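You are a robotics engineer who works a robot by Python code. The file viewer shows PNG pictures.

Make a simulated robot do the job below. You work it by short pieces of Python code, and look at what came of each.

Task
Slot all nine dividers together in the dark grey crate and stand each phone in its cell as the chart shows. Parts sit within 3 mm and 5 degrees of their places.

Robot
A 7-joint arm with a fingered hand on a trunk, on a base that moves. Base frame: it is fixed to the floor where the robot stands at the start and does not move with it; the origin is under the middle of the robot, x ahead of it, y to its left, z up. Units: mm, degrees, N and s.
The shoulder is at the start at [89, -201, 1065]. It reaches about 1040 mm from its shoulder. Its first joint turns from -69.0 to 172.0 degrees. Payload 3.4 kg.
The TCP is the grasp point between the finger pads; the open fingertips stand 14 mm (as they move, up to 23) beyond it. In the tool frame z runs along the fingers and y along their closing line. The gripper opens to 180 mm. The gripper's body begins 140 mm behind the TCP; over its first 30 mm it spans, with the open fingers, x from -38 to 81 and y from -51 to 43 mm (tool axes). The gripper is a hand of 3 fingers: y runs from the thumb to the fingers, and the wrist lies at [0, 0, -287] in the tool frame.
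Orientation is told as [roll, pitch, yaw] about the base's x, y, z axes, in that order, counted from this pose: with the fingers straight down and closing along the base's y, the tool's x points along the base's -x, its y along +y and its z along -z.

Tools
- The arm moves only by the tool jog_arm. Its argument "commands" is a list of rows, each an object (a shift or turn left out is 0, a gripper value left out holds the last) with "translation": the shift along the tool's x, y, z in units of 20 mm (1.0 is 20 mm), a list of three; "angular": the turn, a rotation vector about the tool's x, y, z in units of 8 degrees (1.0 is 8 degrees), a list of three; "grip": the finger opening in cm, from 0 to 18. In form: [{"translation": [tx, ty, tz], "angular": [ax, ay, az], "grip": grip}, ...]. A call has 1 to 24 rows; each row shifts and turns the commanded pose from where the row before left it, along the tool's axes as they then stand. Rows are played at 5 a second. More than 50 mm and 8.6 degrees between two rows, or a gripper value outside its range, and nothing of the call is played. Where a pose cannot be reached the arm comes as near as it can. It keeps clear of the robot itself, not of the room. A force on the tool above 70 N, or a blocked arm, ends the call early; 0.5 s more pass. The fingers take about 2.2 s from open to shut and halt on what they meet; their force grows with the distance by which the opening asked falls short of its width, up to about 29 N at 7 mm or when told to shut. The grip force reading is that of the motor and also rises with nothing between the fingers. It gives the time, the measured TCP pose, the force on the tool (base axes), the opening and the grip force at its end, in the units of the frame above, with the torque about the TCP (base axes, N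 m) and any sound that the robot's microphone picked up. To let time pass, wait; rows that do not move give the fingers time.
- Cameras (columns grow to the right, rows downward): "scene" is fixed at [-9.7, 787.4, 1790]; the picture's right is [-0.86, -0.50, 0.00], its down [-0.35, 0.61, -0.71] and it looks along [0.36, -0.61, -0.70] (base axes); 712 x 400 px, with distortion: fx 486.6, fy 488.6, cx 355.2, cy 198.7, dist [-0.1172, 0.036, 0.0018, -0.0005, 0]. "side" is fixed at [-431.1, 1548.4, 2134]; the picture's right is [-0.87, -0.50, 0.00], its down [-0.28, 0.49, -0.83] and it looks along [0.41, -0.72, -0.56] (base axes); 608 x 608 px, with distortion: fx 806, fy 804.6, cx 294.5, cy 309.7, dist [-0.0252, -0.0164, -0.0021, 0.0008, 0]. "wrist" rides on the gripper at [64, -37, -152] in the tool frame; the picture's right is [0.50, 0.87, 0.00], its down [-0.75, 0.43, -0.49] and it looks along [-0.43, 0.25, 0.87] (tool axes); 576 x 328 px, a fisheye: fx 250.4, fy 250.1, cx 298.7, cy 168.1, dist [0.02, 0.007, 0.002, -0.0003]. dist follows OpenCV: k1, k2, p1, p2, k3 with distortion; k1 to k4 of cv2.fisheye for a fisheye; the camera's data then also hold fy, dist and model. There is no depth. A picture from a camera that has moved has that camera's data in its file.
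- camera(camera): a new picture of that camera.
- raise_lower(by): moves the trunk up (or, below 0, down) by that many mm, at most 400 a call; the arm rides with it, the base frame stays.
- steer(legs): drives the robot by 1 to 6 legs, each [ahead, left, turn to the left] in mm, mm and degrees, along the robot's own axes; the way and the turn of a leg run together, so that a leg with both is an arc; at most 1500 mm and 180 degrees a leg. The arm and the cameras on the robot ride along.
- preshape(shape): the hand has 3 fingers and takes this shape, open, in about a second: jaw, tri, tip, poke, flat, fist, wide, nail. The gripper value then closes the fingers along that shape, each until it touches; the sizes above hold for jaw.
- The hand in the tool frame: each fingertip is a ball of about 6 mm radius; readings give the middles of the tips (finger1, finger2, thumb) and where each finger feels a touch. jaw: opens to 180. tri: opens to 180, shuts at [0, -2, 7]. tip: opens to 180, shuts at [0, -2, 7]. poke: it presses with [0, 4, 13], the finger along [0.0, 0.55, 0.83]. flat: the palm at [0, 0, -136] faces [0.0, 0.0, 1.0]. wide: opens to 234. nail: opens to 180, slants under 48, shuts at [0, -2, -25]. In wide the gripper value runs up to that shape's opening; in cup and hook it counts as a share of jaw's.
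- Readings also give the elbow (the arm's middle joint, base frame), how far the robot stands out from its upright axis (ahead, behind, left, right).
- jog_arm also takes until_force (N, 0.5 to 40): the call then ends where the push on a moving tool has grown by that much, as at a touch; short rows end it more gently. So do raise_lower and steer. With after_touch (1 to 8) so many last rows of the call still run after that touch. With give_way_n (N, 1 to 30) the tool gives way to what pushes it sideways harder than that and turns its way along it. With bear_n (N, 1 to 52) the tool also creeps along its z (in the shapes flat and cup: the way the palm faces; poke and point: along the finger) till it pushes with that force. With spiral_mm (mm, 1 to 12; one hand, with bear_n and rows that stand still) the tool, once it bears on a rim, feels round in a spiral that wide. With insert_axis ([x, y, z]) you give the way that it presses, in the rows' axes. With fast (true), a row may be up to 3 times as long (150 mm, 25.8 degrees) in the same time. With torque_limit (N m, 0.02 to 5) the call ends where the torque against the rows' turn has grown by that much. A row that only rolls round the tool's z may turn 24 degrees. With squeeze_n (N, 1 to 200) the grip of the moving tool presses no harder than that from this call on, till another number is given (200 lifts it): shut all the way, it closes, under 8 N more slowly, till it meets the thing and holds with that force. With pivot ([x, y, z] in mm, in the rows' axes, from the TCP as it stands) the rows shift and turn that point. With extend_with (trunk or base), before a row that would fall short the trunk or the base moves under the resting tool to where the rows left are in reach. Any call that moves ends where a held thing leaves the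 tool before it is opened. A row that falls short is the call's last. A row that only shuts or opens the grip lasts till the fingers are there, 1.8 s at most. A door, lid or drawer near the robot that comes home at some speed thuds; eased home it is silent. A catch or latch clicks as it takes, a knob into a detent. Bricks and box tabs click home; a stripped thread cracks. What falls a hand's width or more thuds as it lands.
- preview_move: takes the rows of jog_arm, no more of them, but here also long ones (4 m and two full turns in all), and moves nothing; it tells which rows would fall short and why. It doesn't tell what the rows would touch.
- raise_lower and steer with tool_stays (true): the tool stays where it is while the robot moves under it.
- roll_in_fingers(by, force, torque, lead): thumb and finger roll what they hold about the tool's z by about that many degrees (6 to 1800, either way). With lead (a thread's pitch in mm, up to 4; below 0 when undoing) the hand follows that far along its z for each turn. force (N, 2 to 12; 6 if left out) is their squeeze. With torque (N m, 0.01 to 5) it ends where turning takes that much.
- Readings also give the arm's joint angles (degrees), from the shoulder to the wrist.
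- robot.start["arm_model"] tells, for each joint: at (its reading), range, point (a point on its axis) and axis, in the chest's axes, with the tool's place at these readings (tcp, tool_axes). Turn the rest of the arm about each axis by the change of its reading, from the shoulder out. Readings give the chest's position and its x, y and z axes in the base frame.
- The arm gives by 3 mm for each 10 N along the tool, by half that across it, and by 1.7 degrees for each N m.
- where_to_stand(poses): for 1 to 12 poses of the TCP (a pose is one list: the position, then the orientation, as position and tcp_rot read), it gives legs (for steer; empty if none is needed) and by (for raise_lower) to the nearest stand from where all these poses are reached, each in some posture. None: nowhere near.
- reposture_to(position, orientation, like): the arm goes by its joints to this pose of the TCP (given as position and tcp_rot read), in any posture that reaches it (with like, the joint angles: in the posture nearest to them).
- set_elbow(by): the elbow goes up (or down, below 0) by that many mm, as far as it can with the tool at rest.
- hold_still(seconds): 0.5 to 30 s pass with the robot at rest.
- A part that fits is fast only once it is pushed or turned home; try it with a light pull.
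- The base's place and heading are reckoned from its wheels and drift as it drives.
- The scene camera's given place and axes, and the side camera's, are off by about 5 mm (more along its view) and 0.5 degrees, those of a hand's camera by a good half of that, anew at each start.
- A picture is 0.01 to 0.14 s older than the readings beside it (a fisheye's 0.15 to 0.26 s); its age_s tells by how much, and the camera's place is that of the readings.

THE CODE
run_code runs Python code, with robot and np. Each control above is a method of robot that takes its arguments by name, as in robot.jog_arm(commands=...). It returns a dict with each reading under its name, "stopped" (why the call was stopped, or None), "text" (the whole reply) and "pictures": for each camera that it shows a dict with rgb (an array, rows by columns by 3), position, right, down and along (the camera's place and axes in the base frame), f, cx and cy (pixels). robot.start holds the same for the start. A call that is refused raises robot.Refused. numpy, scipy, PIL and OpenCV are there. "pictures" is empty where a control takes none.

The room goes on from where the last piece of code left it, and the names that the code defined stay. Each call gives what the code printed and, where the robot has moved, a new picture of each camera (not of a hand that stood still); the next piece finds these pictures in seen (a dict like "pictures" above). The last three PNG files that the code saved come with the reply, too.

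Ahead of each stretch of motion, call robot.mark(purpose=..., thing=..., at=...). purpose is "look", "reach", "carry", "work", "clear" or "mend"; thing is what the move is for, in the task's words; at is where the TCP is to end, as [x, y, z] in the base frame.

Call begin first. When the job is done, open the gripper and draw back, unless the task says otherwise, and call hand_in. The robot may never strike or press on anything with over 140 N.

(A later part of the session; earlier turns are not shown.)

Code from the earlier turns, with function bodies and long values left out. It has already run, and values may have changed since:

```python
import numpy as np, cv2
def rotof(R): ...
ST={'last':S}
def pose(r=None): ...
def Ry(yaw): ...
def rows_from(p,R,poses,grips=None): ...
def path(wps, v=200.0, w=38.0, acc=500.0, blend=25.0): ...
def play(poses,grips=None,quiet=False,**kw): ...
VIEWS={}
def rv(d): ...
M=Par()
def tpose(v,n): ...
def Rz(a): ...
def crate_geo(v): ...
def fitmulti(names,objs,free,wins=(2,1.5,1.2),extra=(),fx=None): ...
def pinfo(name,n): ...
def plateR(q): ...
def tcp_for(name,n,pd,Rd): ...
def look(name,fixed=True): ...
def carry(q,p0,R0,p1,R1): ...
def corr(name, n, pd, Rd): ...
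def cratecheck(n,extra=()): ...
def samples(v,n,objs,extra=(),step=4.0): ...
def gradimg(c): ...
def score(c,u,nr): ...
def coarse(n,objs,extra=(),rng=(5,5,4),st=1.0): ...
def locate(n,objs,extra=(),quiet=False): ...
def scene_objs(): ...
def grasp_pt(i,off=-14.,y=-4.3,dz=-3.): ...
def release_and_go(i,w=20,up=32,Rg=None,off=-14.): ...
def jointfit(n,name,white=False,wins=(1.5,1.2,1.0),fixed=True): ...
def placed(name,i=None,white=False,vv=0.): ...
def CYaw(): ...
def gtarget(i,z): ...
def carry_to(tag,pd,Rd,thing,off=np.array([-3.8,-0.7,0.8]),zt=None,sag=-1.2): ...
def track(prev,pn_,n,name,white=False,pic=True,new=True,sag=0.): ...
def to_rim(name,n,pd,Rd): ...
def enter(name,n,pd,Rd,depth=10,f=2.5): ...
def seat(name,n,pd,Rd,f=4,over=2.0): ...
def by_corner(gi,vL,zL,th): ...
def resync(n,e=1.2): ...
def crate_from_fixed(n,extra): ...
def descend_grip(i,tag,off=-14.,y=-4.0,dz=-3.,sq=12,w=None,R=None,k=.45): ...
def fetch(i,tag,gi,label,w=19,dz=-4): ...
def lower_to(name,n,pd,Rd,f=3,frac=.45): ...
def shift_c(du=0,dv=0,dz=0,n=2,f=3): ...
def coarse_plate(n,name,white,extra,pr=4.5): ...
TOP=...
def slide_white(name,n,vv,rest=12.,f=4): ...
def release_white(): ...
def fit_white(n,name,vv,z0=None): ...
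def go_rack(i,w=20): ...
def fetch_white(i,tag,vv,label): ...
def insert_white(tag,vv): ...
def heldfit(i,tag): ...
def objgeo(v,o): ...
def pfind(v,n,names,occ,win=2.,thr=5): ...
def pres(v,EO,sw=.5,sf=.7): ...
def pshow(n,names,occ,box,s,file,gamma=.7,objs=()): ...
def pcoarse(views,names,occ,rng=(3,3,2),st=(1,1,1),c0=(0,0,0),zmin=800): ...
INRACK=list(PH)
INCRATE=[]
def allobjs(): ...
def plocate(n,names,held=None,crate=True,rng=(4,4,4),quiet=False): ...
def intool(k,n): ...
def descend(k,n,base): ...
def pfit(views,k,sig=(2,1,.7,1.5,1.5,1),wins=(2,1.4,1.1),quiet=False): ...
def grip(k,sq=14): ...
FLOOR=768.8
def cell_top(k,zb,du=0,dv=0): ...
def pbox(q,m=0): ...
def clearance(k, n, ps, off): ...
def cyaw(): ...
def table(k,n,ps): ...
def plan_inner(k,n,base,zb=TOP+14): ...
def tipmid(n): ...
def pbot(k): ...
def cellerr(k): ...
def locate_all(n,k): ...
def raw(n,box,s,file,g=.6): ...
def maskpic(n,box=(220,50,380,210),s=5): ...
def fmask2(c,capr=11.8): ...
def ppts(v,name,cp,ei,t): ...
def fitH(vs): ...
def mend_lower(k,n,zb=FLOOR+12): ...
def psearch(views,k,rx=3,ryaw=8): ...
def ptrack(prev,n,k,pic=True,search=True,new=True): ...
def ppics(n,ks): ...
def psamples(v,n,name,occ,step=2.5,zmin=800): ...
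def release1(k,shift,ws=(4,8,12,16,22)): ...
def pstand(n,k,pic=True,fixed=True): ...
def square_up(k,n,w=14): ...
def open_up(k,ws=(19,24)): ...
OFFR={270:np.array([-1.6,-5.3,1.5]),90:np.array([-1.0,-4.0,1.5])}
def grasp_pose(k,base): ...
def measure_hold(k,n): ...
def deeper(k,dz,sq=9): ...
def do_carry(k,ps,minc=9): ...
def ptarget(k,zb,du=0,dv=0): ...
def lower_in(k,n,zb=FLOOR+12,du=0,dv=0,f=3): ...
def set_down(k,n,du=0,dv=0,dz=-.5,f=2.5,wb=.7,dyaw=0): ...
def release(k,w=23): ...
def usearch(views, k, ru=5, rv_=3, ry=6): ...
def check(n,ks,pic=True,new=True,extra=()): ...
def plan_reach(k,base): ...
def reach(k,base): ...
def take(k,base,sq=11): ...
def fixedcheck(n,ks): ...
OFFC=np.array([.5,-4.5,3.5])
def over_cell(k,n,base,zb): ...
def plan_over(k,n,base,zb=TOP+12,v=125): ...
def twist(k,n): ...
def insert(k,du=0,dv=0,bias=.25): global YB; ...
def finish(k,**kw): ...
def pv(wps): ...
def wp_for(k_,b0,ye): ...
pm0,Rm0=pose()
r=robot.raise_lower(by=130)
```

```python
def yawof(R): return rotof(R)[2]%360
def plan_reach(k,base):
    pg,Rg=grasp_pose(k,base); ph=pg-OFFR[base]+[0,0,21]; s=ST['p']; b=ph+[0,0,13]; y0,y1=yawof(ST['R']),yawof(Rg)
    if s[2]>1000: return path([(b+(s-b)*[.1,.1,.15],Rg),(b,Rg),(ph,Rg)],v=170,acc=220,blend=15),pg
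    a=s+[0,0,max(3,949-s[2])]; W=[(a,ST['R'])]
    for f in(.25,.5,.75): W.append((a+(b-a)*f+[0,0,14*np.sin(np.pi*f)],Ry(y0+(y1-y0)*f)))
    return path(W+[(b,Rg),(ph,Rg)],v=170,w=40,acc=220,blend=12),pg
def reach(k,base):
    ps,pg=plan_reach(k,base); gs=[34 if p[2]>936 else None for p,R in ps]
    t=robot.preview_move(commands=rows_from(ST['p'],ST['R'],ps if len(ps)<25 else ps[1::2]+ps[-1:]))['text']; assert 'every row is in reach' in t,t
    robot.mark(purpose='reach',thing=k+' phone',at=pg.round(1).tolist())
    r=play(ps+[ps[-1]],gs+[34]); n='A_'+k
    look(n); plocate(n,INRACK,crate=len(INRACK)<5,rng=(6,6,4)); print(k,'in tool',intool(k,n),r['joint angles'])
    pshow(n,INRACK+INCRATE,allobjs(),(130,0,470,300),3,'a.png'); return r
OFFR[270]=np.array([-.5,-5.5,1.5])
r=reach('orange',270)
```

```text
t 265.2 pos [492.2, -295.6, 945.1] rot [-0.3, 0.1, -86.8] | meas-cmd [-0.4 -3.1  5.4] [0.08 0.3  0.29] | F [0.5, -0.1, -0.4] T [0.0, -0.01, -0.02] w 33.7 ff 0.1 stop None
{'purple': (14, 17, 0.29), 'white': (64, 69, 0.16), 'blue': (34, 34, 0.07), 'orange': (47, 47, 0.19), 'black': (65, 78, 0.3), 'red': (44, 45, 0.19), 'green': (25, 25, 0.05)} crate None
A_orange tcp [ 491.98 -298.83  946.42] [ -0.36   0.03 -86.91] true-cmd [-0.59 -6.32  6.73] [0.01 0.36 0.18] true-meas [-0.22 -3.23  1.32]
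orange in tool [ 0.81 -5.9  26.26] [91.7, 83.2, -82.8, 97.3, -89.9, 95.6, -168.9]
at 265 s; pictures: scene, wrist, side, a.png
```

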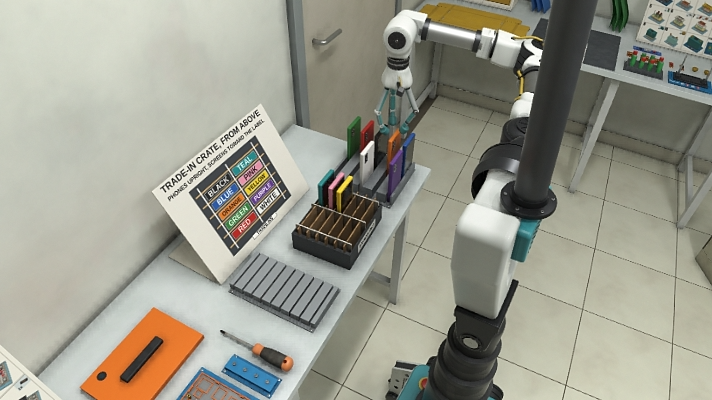

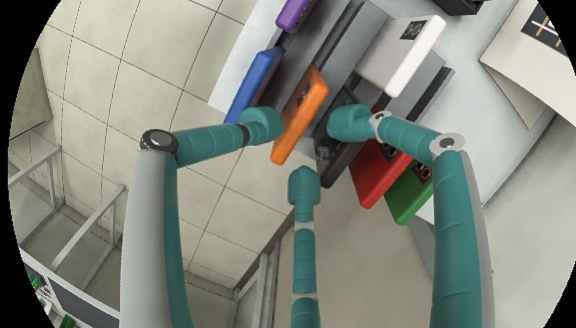

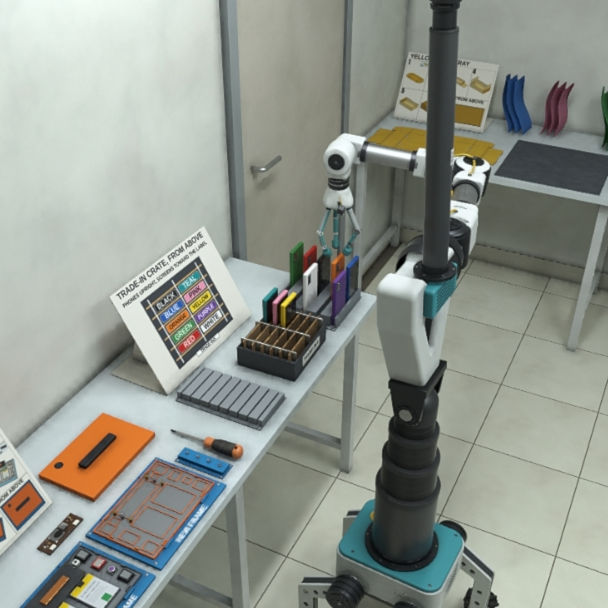

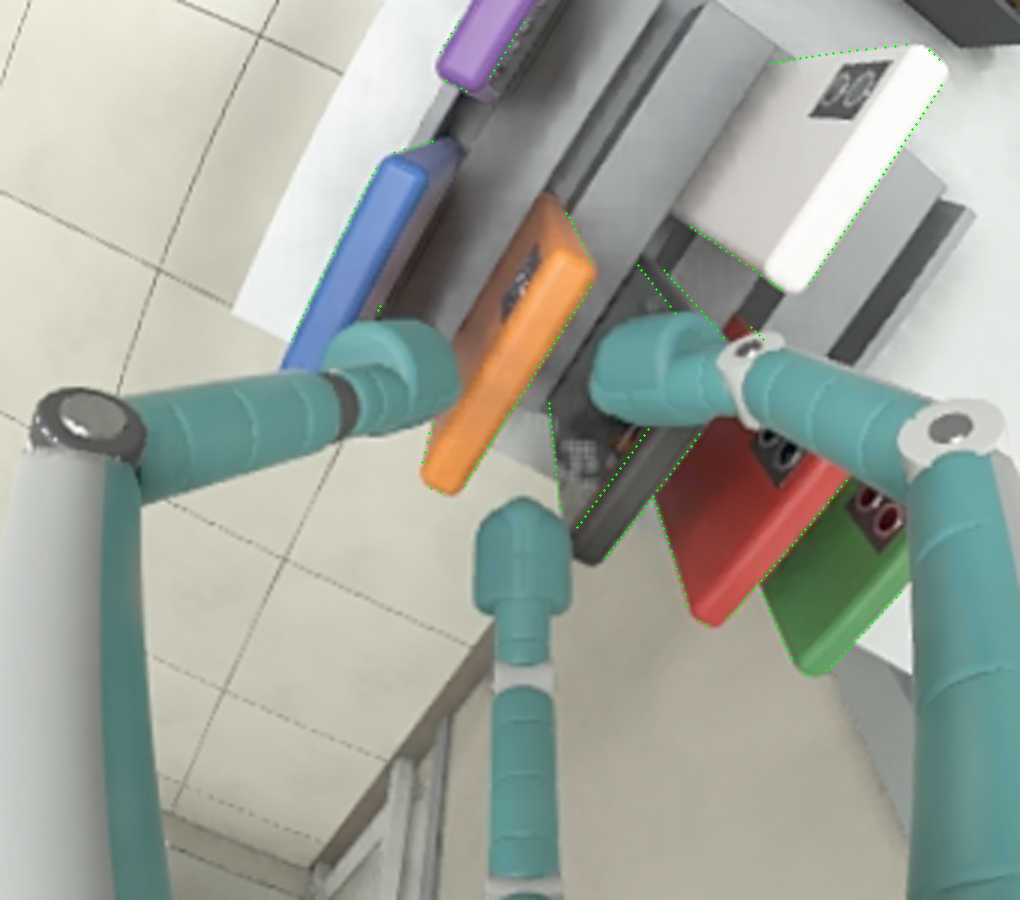

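```python
t_=robot.preview_move(commands=rows_from(ST['p'],ST['R'],[(ST['p']-[0,0,27],ST['R']),(ST['p']+[0,0,30],ST['R']),(ST['p']+[0,0,150],ST['R'])]))['text']; print(t_); assert 'every row' in t_
def take(k,base,sq=11,lag=1.5):
    n='A_'+k; p,R=tpose(M.v,n); c=VIEWS[n]; pg,Rg=grasp_pose(k,base); pn=pg+(c['cp']-p); pn[2]+=lag; Rn=ST['R']
    d=(pn-ST['p'])@Rn
    if abs(d[1])<.7 and abs(d[0])<1.3: pn[:2]=ST['p'][:2]
    mid=pn.copy(); mid[2]=ST['p'][2]-7
    robot.mark(purpose='reach',thing=k+' phone',at=pg.round(1).tolist())
    ps=path([(mid,Rn),(pn,Rn)],v=25,acc=100,blend=2); r=play(ps,until_force=3)
    if r['stopped']: return r
    r=play([(pn,Rn)]*3,[0]*3,squeeze_n=sq); print(r['fingertips'],r.get('touch'))
    measure_hold(k,'H_'+k); return r
r=take('orange',270,lag=2.0)
```

```text
every row is in reach
fingertips at the last pose, as now bent (base frame): [[504.0, -274.0, 1087.0], [506.0, -314.0, 1086.0], [470.0, -296.0, 1087.0]]
t 267.2 pos [492.2, -296.0, 919.7] rot [-0.3, 0.1, -86.8] | meas-cmd [-0.4 -3.5  4.2] [0.08 0.3  0.29] | F [-0.3, -0.5, 0.1] T [0.03, 0.01, 0.01] w 33.7 ff 0.1 stop None
t 269.9 pos [491.6, -297.2, 918.2] rot [-0.3, 0.1, -86.8] | meas-cmd [-1.  -4.7  2.7] [0.08 0.3  0.29] | F [0.6, 0.7, -1.0] T [0.01, -0.04, -0.02] w 12.7 ff 11.0 stop None
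[[7.2, 4.9, 4.9], [-3.5, 5.0, 7.3], [-0.8, -16.4, 7.3]] [[4.9, 1.2, 6.2], [-2.0, 2.7, 5.9], [-0.4, -13.1, 6.2]]
{'purple': (14, 15, 0.23), 'white': (74, 81, 0.25), 'blue': (41, 41, 0.13), 'black': (60, 81, 0.28), 'red': (43, 45, 0.12), 'green': (13, 15, 0.11)} crate None
H_orange tcp [ 491.2  -300.27  918.25] [ -0.3   -0.   -86.96] true-cmd [-1.37 -7.76  2.78] [-0.02  0.3   0.13] true-meas [-0.4  -3.07  0.05]
top search [-0.2  0.   0.   1.   0.   0. ]
orange [ 485.51 -297.44  920.35    4.03    0.03   -0.2 ] sd [0.13 0.24 0.33 0.19 0.29 0.32] {'H_orange': (33, 35, 0.18), 'scH_orange': (19, 23, 0.09), 'sdH_orange': (17, 23, 0.15)}
in tool [ 3.12 -5.54 -2.07]
at 270 s; pictures: scene, wrist, side, a.png
```

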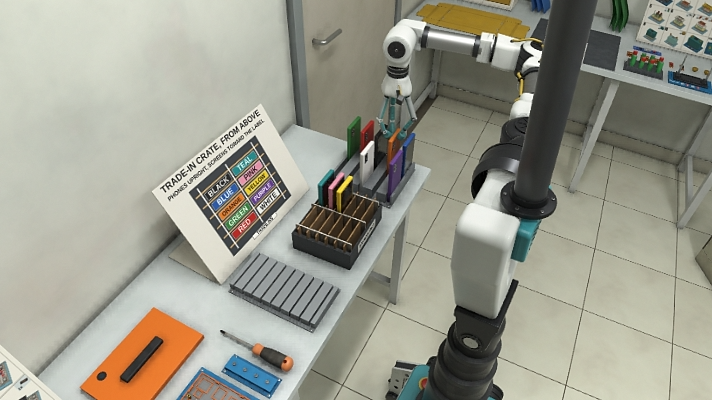

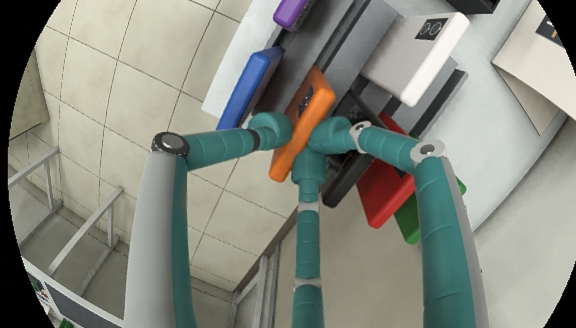

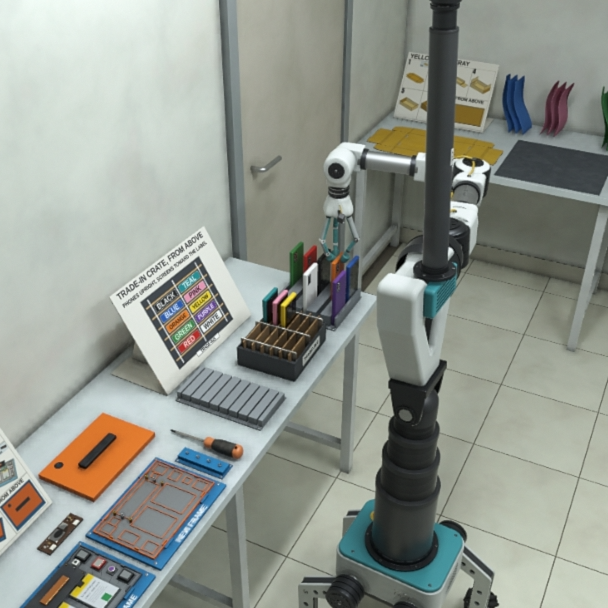

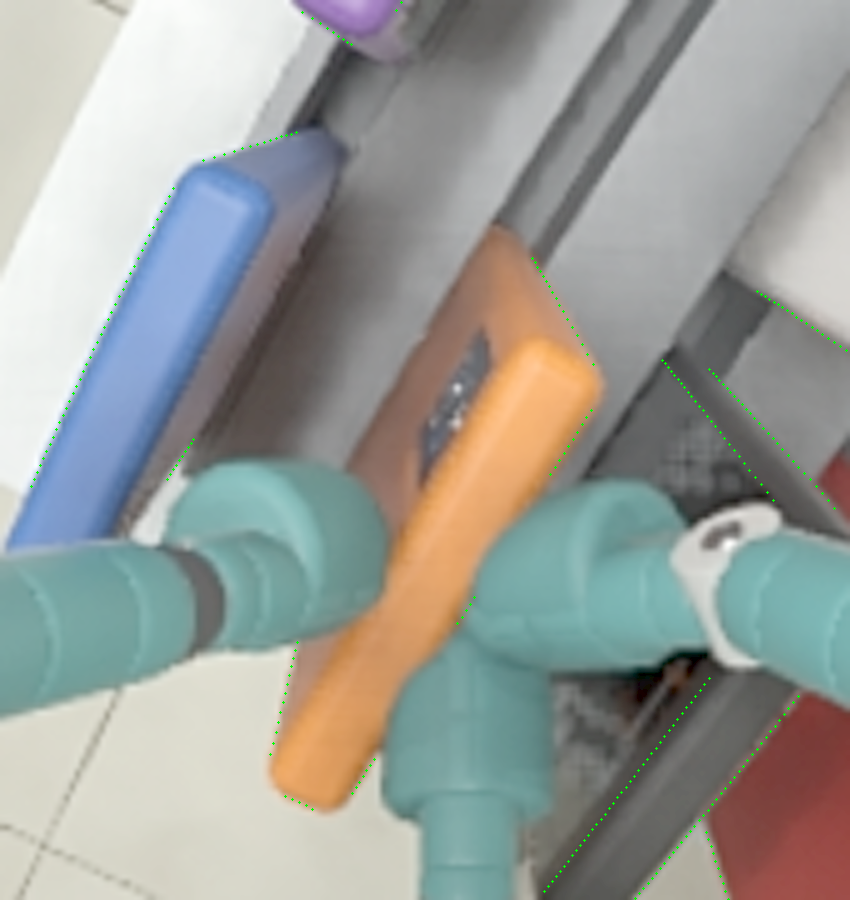

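```python
OFFCS={270:np.array([0.,-5.2,3.8]),90:np.array([0.,-3.3,3.8])}
def over_cell(k,n,base,zb):
    global OFFC
    OFFC=OFFCS[base]; R1=Ry(cyaw()+base-1.2); it=intool(k,n)+[.3,0,-.5]; it[1]=-7.1; sg=1 if base==270 else -1
    return cell_top(k,zb,du=-1.0*sg)-R1@it-OFFC,R1
def plan_over(k,n,base,zb=TOP+12,v=130):
    p1,R1=over_cell(k,n,base,zb); s=ST['p']; R_=ST['R']; zt=s[2]+154+18; y0,y1=yawof(R_),yawof(R1)
    a=np.r_[s[:2],zt-6]; b=np.r_[p1[:2],zt-6]; L=np.linalg.norm(b-a); W=[(s+[0,0,40],R_),(a,R_)]
    for f in(25/L,.33,.66,1-25/L): W.append((a+(b-a)*f+[0,0,10],Ry(y0+(y1-y0)*f)))
    return path(W+[(b,R1),(p1,R1)],v=v,w=41,acc=170,blend=12)
def do_carry(k,ps,minc=7):
    n='H_'+k; c=clearance(k,n,ps,OFFC); print('rows',len(ps),'clearance',c.min(0).round(1)); assert c.min()>minc
    t=robot.preview_move(commands=rows_from(ST['p'],ST['R'],ps[1::2]+ps[-1:])[:24])['text']; assert 'every row is in reach' in t,t
    robot.mark(purpose='carry',thing=k+' phone',at=ps[-1][0].round(1).tolist())
    r=play(ps+[ps[-1]]*1); print(r['fingertips'],r.get('touch'),r['joint angles']); INRACK.remove(k)
    ptrack(n,'C_'+k,k); return r
ps=plan_over('orange','H_orange',90); c=table('orange','H_orange',ps)
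```

```text
[[ 493 -293  919  273   30  159]
 [ 493 -293  929  273   30  159]
 [ 493 -293  946  273   30  159]
 [ 493 -293  970  273   30  159]
 [ 493 -293  995  273   30  159]
 [ 493 -293 1021  273   30  159]
 [ 493 -293 1047  273   30  162]
 [ 493 -292 1073  273   31  169]
 [ 492 -282 1086  267   32  172]
 [ 492 -266 1091  259   31  161]
 [ 492 -250 1091  251   28  149]
 [ 492 -233 1091  243   25  138]
 [ 492 -217 1091  235   24  128]
 [ 492 -201 1091  226   23  120]
 [ 491 -185 1091  218   23  113]
 [ 491 -169 1091  210   23  107]
 [ 491 -153 1091  202   25  102]
 [ 491 -137 1091  194   31   99]
 [ 491 -121 1091  186   39   96]
 [ 491 -105 1091  177   36   95]
 [ 490  -89 1091  169   25   95]
 [ 490  -73 1091  161   20   95]
 [ 490  -57 1091  153   20   95]
 [ 490  -41 1091  145   20   95]
 [ 490  -25 1091  136   20   95]
 [ 490   -9 1091  128   20   95]
 [ 489    7 1091  120   20   95]
 [ 489   23 1091  112   20   95]
 [ 489   39 1089  104   18   93]
 [ 489   54 1083   96   13   86]
 [ 489   59 1062   93    9   65]
 [ 489   59 1039   93   11   42]
 [ 489   59 1022   93   11   25]
 [ 489   59 1012   93   11   15]
 [ 489   59 1008   93   11   11]]
at 270 s; pictures: none, as the robot has not moved
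```

```python
def do_carry(k,ps,minc=7):
    n='H_'+k; c=clearance(k,n,ps,OFFC); print('rows',len(ps),'clearance',c.min(0).round(1)); assert c.min()>minc
    t=robot.preview_move(commands=rows_from(ST['p'],ST['R'],ps[1::2]+ps[-1:])[:24])['text']; assert 'every row is in reach' in t,t
    robot.mark(purpose='carry',thing=k+' phone',at=ps[-1][0].round(1).tolist())
    if len(ps)>24:
        i=len(ps)-24; r=play(ps[:i]); assert not r['stopped'] and np.linalg.norm(pose()[0]-ST['p'])<9; r=play(ps[i:])
    else: r=play(ps+[ps[-1]]*(len(ps)<24))
    print(r['fingertips'],r.get('touch'),r['joint angles']); INRACK.remove(k)
    ptrack(n,'C_'+k,k); return r
r=do_carry('orange',ps)
```

```text
rows 35 clearance [ 8.8 11.4]
t 273.6 pos [492.9, -251.9, 1095.9] rot [-0.2, -0.4, -108.8] | meas-cmd [ 0.8 -2.4  4.4] [-0.31  0.32  0.24] | F [-0.6, 0.5, -2.2] T [0.01, -0.01, 0.04] w 13.7 ff 10.7 stop None
t 278.8 pos [487.9, 57.7, 1012.2] rot [0.4, 0.0, 93.7] | meas-cmd [-0.9 -1.3  4. ] [-0.02  0.4   0.3 ] | F [0.4, -0.3, -1.8] T [0.02, 0.01, -0.01] w 13.5 ff 11.5 stop None
[[8.4, 3.1, 5.7], [-1.6, 4.2, 5.7], [-0.5, -16.6, 6.8]] [[6.7, 0.1, 6.3], [-0.2, 0.6, 6.3], [-0.1, -14.0, 6.7]] [108.1, 43.9, -92.6, 109.1, -77.8, 94.0, 61.8]
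C_orange edges 890 0.16 rack None tcp [ 488.35   54.77 1013.87] [ 0.35 -0.29 93.66] true-cmd [-0.46 -4.22  5.65] crate [498.48   9.96   4.53]
top search [0.6 0.  0.  3.  0.  0. ]
orange [ 494.82   52.17 1014.67 -172.04   -1.54   -0.82] sd [0.16 0.26 0.43 0.16 0.18 0.07] {'C_orange': (54, 55, 0.24), 'scC_orange': (73, 90, 0.18), 'sdC_orange': (72, 92, 0.21)}
change in hand [ 0.13  0.13 -1.22  3.31 -1.27  0.01] in tool [ 3.   -6.29 -0.86] | cell error bottom, top, yaw [ -2.77   3.62 860.74] [  -0.31   -0.38 1014.67] 3.43
at 279 s; pictures: scene, wrist, side, a.png, b.png
```

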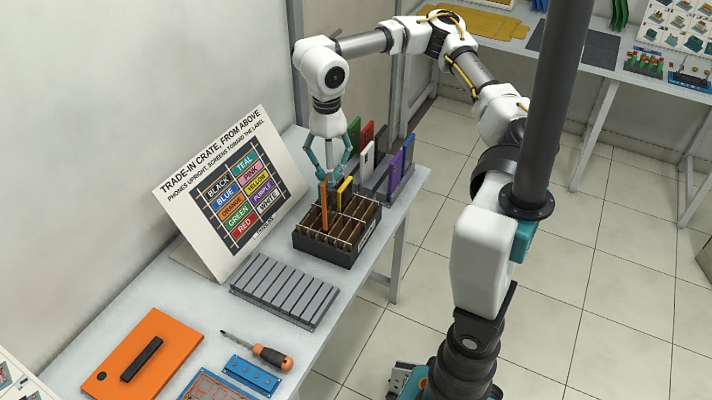

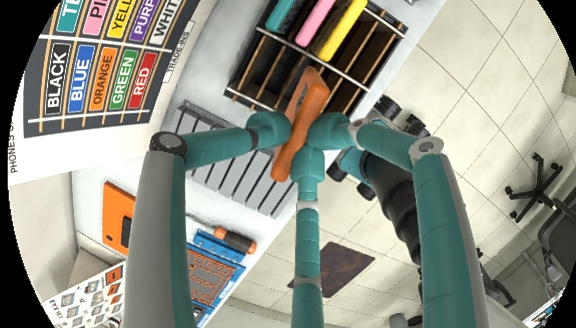

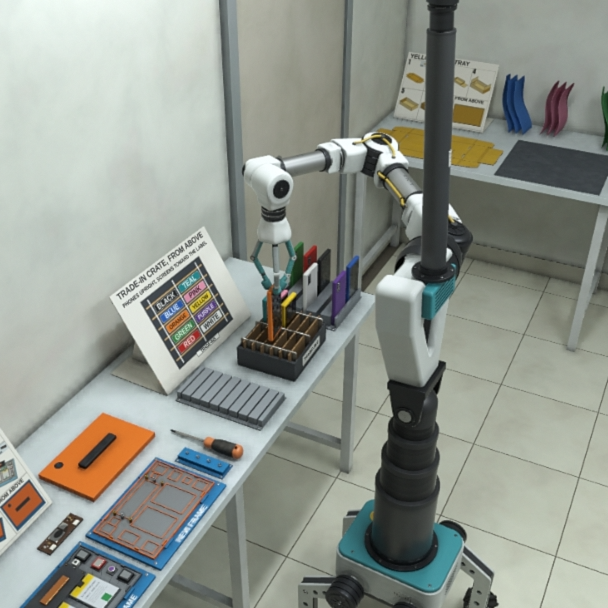

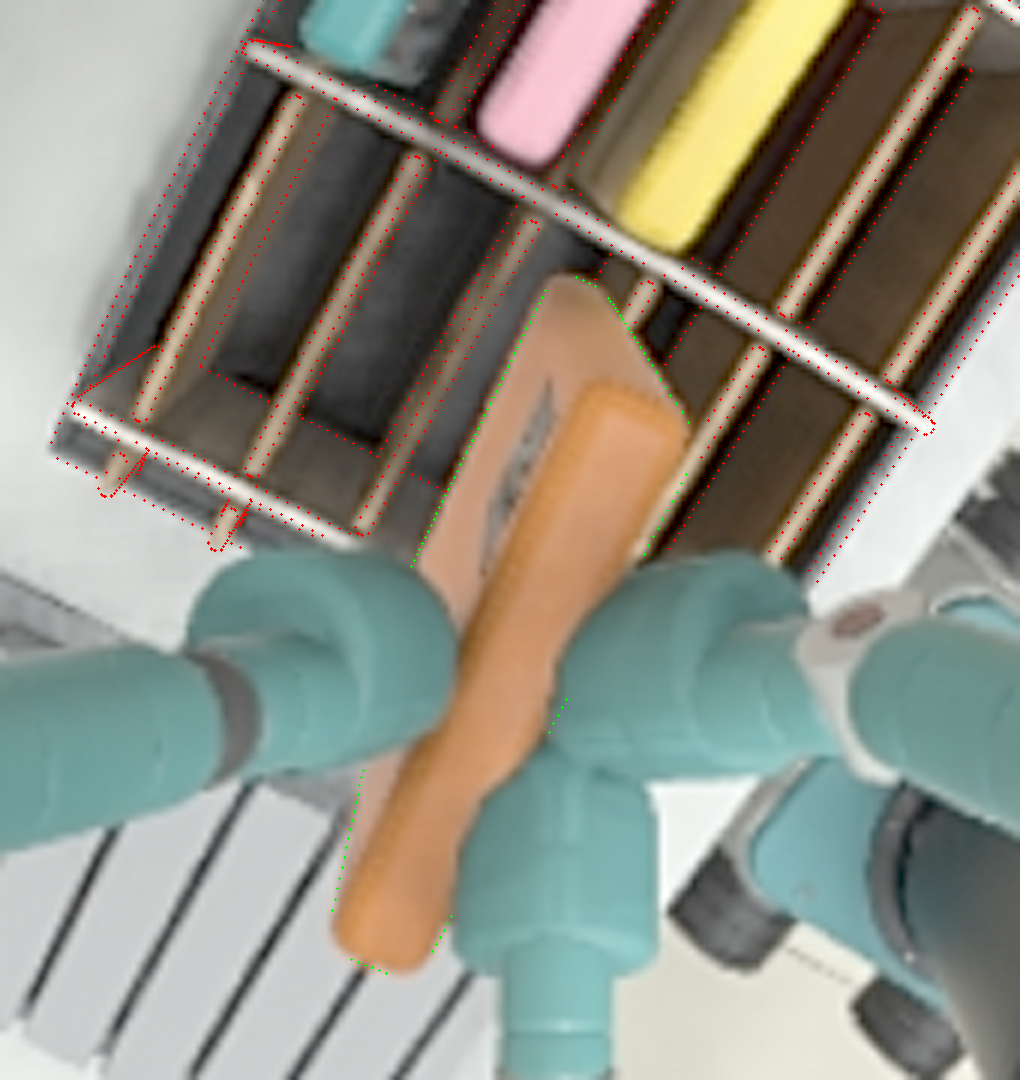

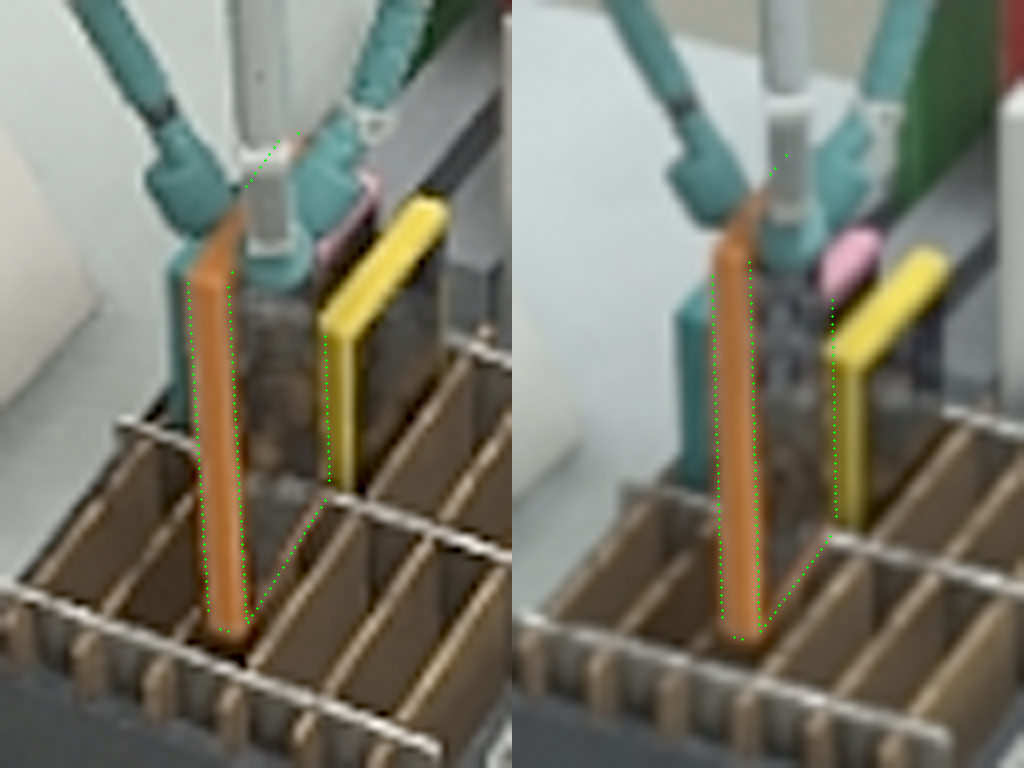

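```python
def insert(k,du=0,dv=0,bias=0.,fx=.6,fy=.8,zb=FLOOR+11):
    n='C_'+k; q=M.v[k].copy(); M.v[k][5]+=bias
    yaw=cyaw()+180*round((q[3]-cyaw())/180)+.6*twist(k,n); Rd=Rz(yaw)@rv([q[4]*(1-fx),(q[5]+bias)*(1-fy),0]); Hh=M.v['pdim'][2]
    pd=cell_top(k,zb,du,dv)-[0,0,Hh]+Rd[:,2]*Hh
    pn,Rn=corr(k,n,pd,Rd); M.v[k]=q; mid=pn.copy(); mid[2]=ST['p'][2]-5
    robot.mark(purpose='carry',thing=k+' phone into its cell',at=pn.round(1).tolist())
    ps=path([(mid,Rn),(pn,Rn)],v=25,w=8,acc=70,blend=2); r=play(ps+[ps[-1]],until_force=3); print(r['fingertips'])
    ptrack(n,'E_'+k,k,search=False)
    if r['stopped']: resync('E_'+k,3.0)
    return r
M.v['orange'][0]+=.4; M.v['orange'][5]-=.15
r=insert('orange')
```

```text
t 283.1 pos [487.6, 55.0, 932.0] rot [-0.5, 1.0, 92.9] | meas-cmd [-1.9 -2.9  4.8] [-0.16  0.34  0.35] | F [0.6, -0.7, -2.3] T [-0.01, -0.01, 0.0] w 13.4 ff 11.5 stop None
[[8.4, 3.1, 5.7], [-1.9, 4.0, 6.5], [-0.5, -16.6, 6.8]]
E_orange edges 924 0.16 rack None tcp [489.52  52.71 931.46] [-0.39  0.53 92.83] true-cmd [ 0.05 -5.19  4.27] crate [498.48   9.87   4.53]
orange [ 496.71   49.86  932.5  -171.96   -1.01   -0.52] sd [0.15 0.29 0.47 0.16 0.21 0.07] {'E_orange': (49, 51, 0.11), 'scE_orange': (38, 41, 0.15), 'sdE_orange': (38, 44, 0.15)}
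change in hand [ 0.34 -0.17  0.11  0.91 -0.35 -0.22] in tool [ 3.21 -7.06 -0.96] | cell error bottom, top, yaw [ -0.18  -0.11 778.53] [  1.39  -2.75 932.5 ] 3.51
at 283 s; pictures: scene, wrist, side, a.png, b.png
```

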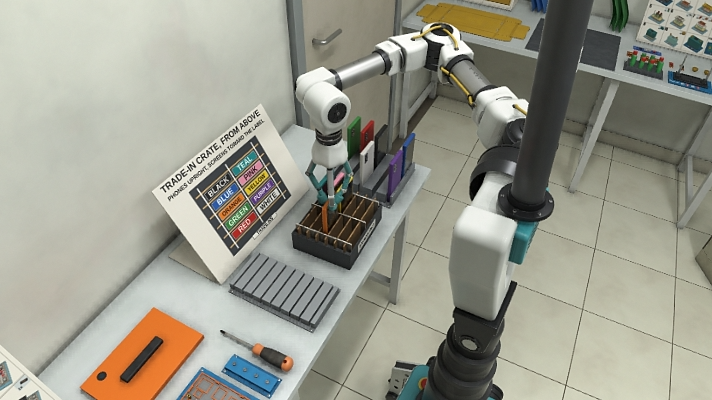

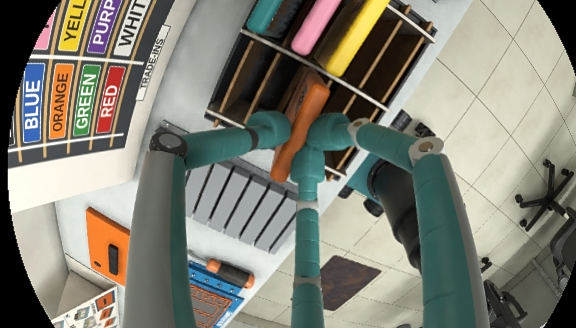

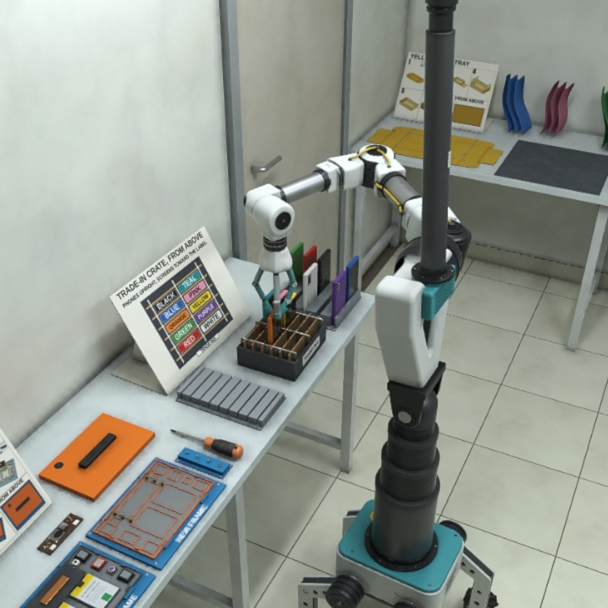

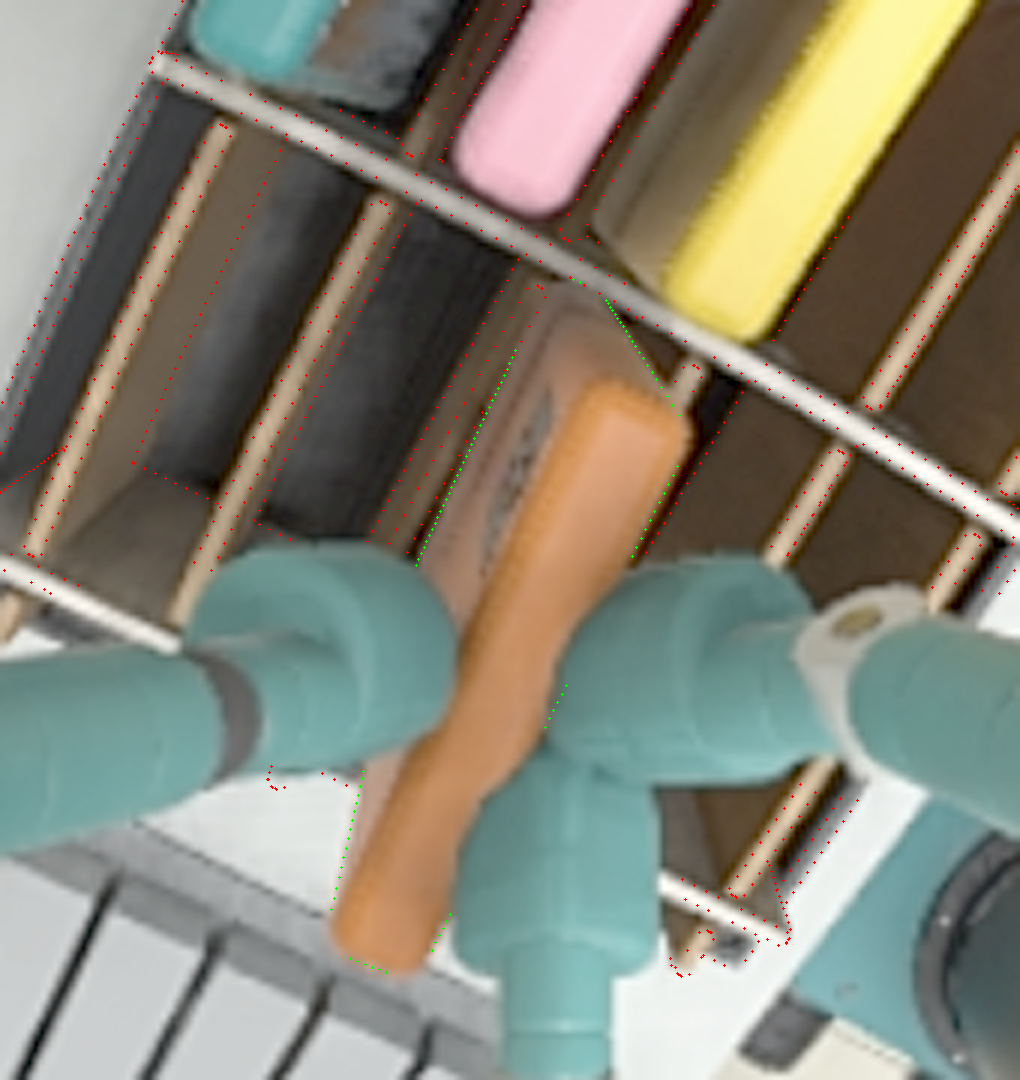

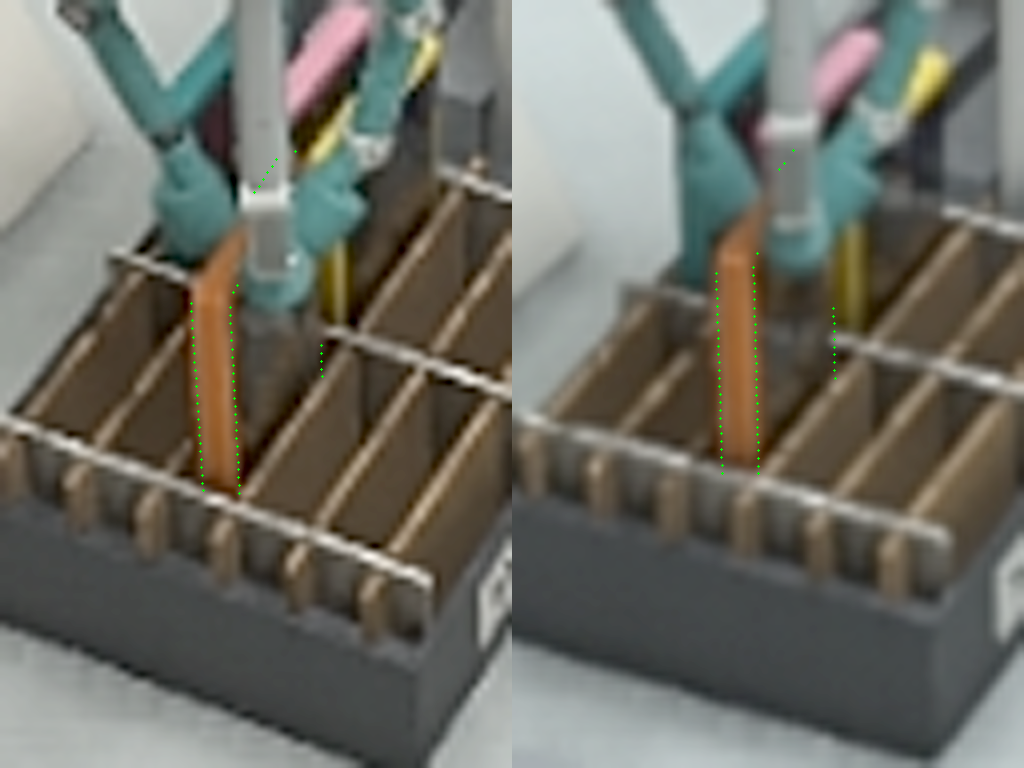

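```python
finish('orange',dz=.3,wb=.9)
```

```text
shift [0. 0.] down 9.4
t 285.1 pos [488.1, 56.1, 920.9] rot [-0.6, 1.0, 92.9] | meas-cmd [-1.4 -1.8  3.1] [-0.15  0.24  0.35] | F [0.0, -0.2, -1.6] T [0.03, -0.01, -0.03] w 13.4 ff 10.5 stop None
F_orange edges 878 0.17 rack None tcp [488.68  53.66 920.83] [-0.47  0.55 92.84] true-cmd [-0.79 -4.24  3.07] crate [498.5    9.85   4.51]
orange [ 496.01   50.36  922.09 -172.01   -1.23   -0.51] sd [0.15 0.27 0.46 0.16 0.21 0.07] {'F_orange': (48, 50, 0.11), 'scF_orange': (31, 35, 0.16), 'sdF_orange': (29, 37, 0.16)}
change in hand [ 0.13 -0.45  0.21 -0.06 -0.24 -0.06] in tool [ 3.67 -7.16 -1.16] | cell error bottom, top, yaw [ -0.86   1.06 768.13] [  0.7   -2.17 922.09] 3.48
t 288.0 pos [487.6, 56.2, 946.4] rot [-0.6, 1.0, 92.9] | meas-cmd [-1.9 -1.7  2.6] [-0.15  0.24  0.35] | F [0.7, -0.1, 0.2] T [0.0, 0.01, 0.0] w 23.7 ff 0.0 stop None
[[14.8, 7.7, 7.1], [-15.4, 9.0, 6.6], [0.1, -18.7, 6.5]] None
R_orange edges 992 0.15 rack None tcp [490.37  53.37 945.17] [-0.33  0.65 92.84] true-cmd [ 0.9  -4.53  1.4 ] crate [498.48   9.95   4.54]
orange middle off by [1.6 0.2] yaw 0.41 top z 922.48 sd [0.1  0.2  0.17]
at 288 s; pictures: scene, wrist, side, a.png, b.png
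```

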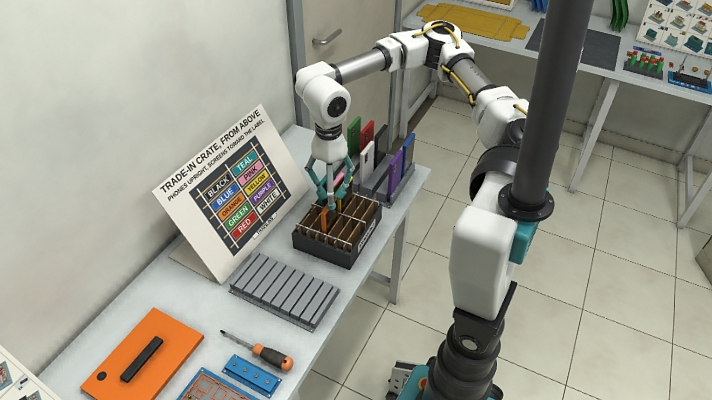

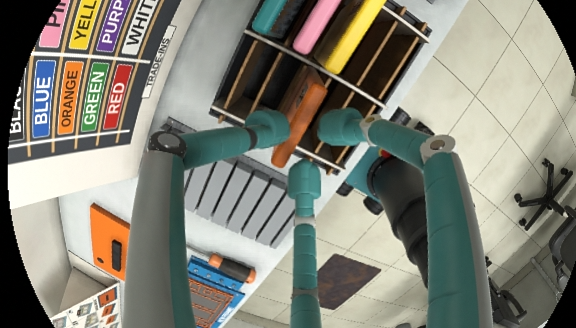

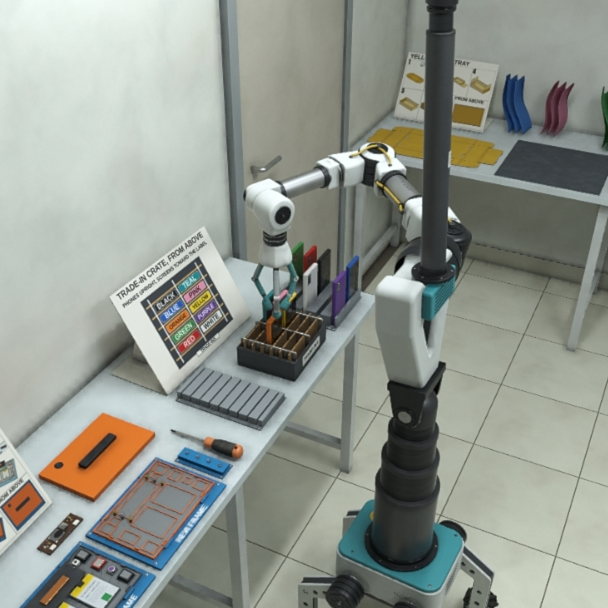

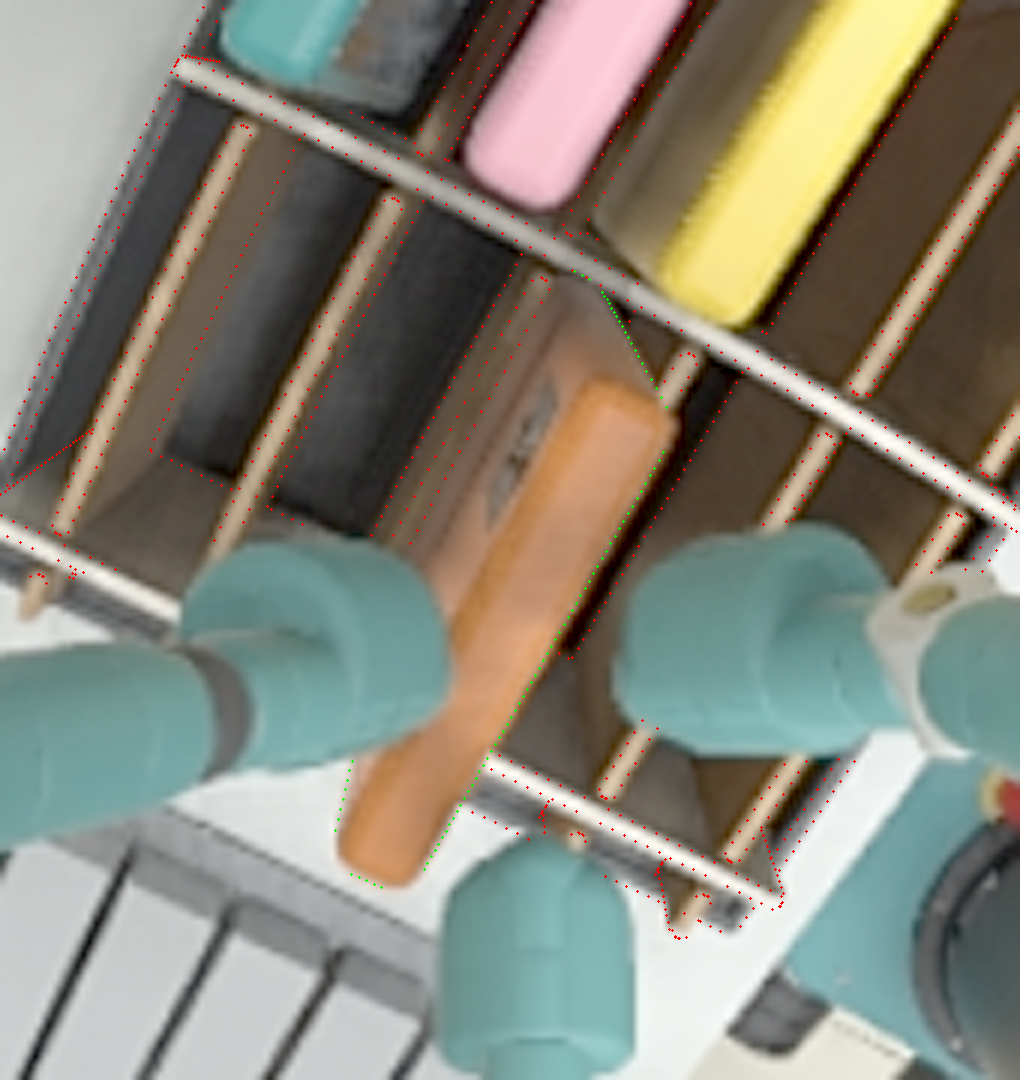

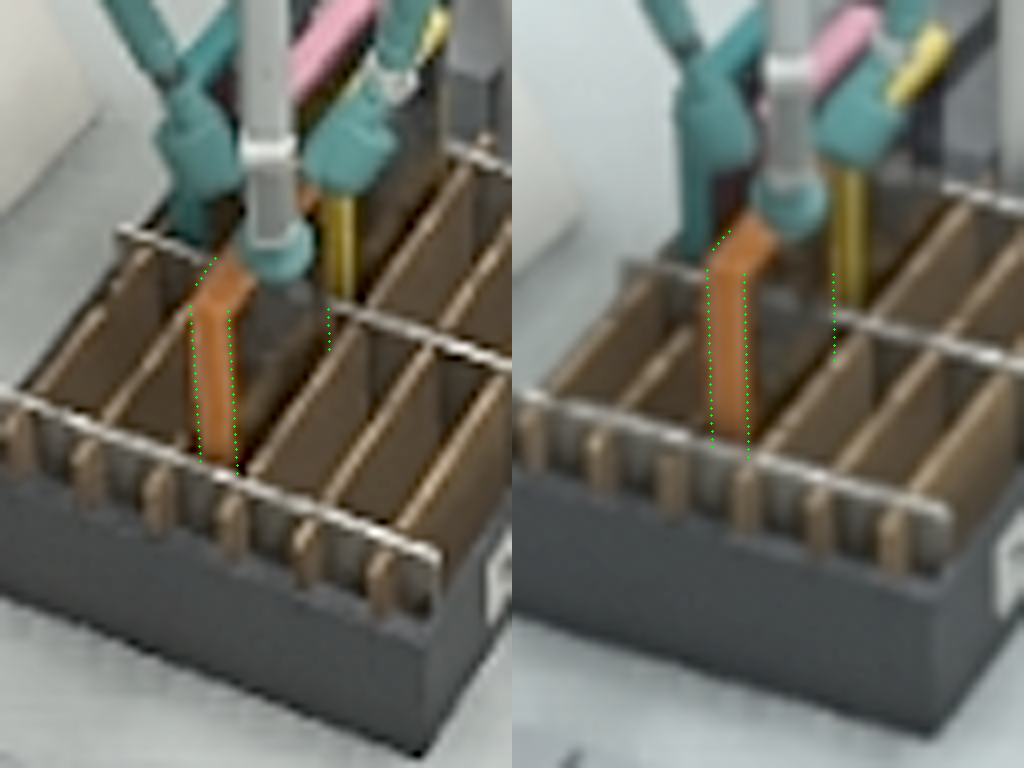

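```python
OFFR[90]=np.array([-.8,-5.0,2.])
r=reach('blue',90); fixedcheck('A_blue',INCRATE)
```

```text
t 291.6 pos [432.6, -298.9, 945.6] rot [0.2, 0.2, 93.0] | meas-cmd [-1.7 -2.9  6.6] [-0.21  0.19 -0.02] | F [-0.3, -0.3, 1.2] T [-0.01, 0.01, -0.02] w 34.7 ff 0.1 stop None
{'purple': (82, 88, 0.35), 'white': (14, 15, 0.23), 'blue': (47, 47, 0.13), 'black': (82, 113, 0.21), 'red': (67, 67, 0.12), 'green': (37, 37, 0.15)} crate None
A_blue tcp [ 430.93 -303.05  944.53] [-0.04  0.02 93.01] true-cmd [-3.42 -7.01  5.51] [-0.01 -0.04 -0.01] true-meas [-1.67 -4.15 -1.07]
blue in tool [-1.88 -8.91 24.52] [99.6, 91.9, -90.7, 106.7, -89.2, 95.3, 12.0]
teal fixed cams: top off by [ 2.8 -0.3] yaw -1.45
pink fixed cams: top off by [-1.6 -0.8] yaw -1.52
yellow fixed cams: top off by [-0.4  1.6] yaw -1.24
orange fixed cams: top off by [1.3 0.6] yaw 0.64
at 292 s; pictures: scene, wrist, side, a.png
```

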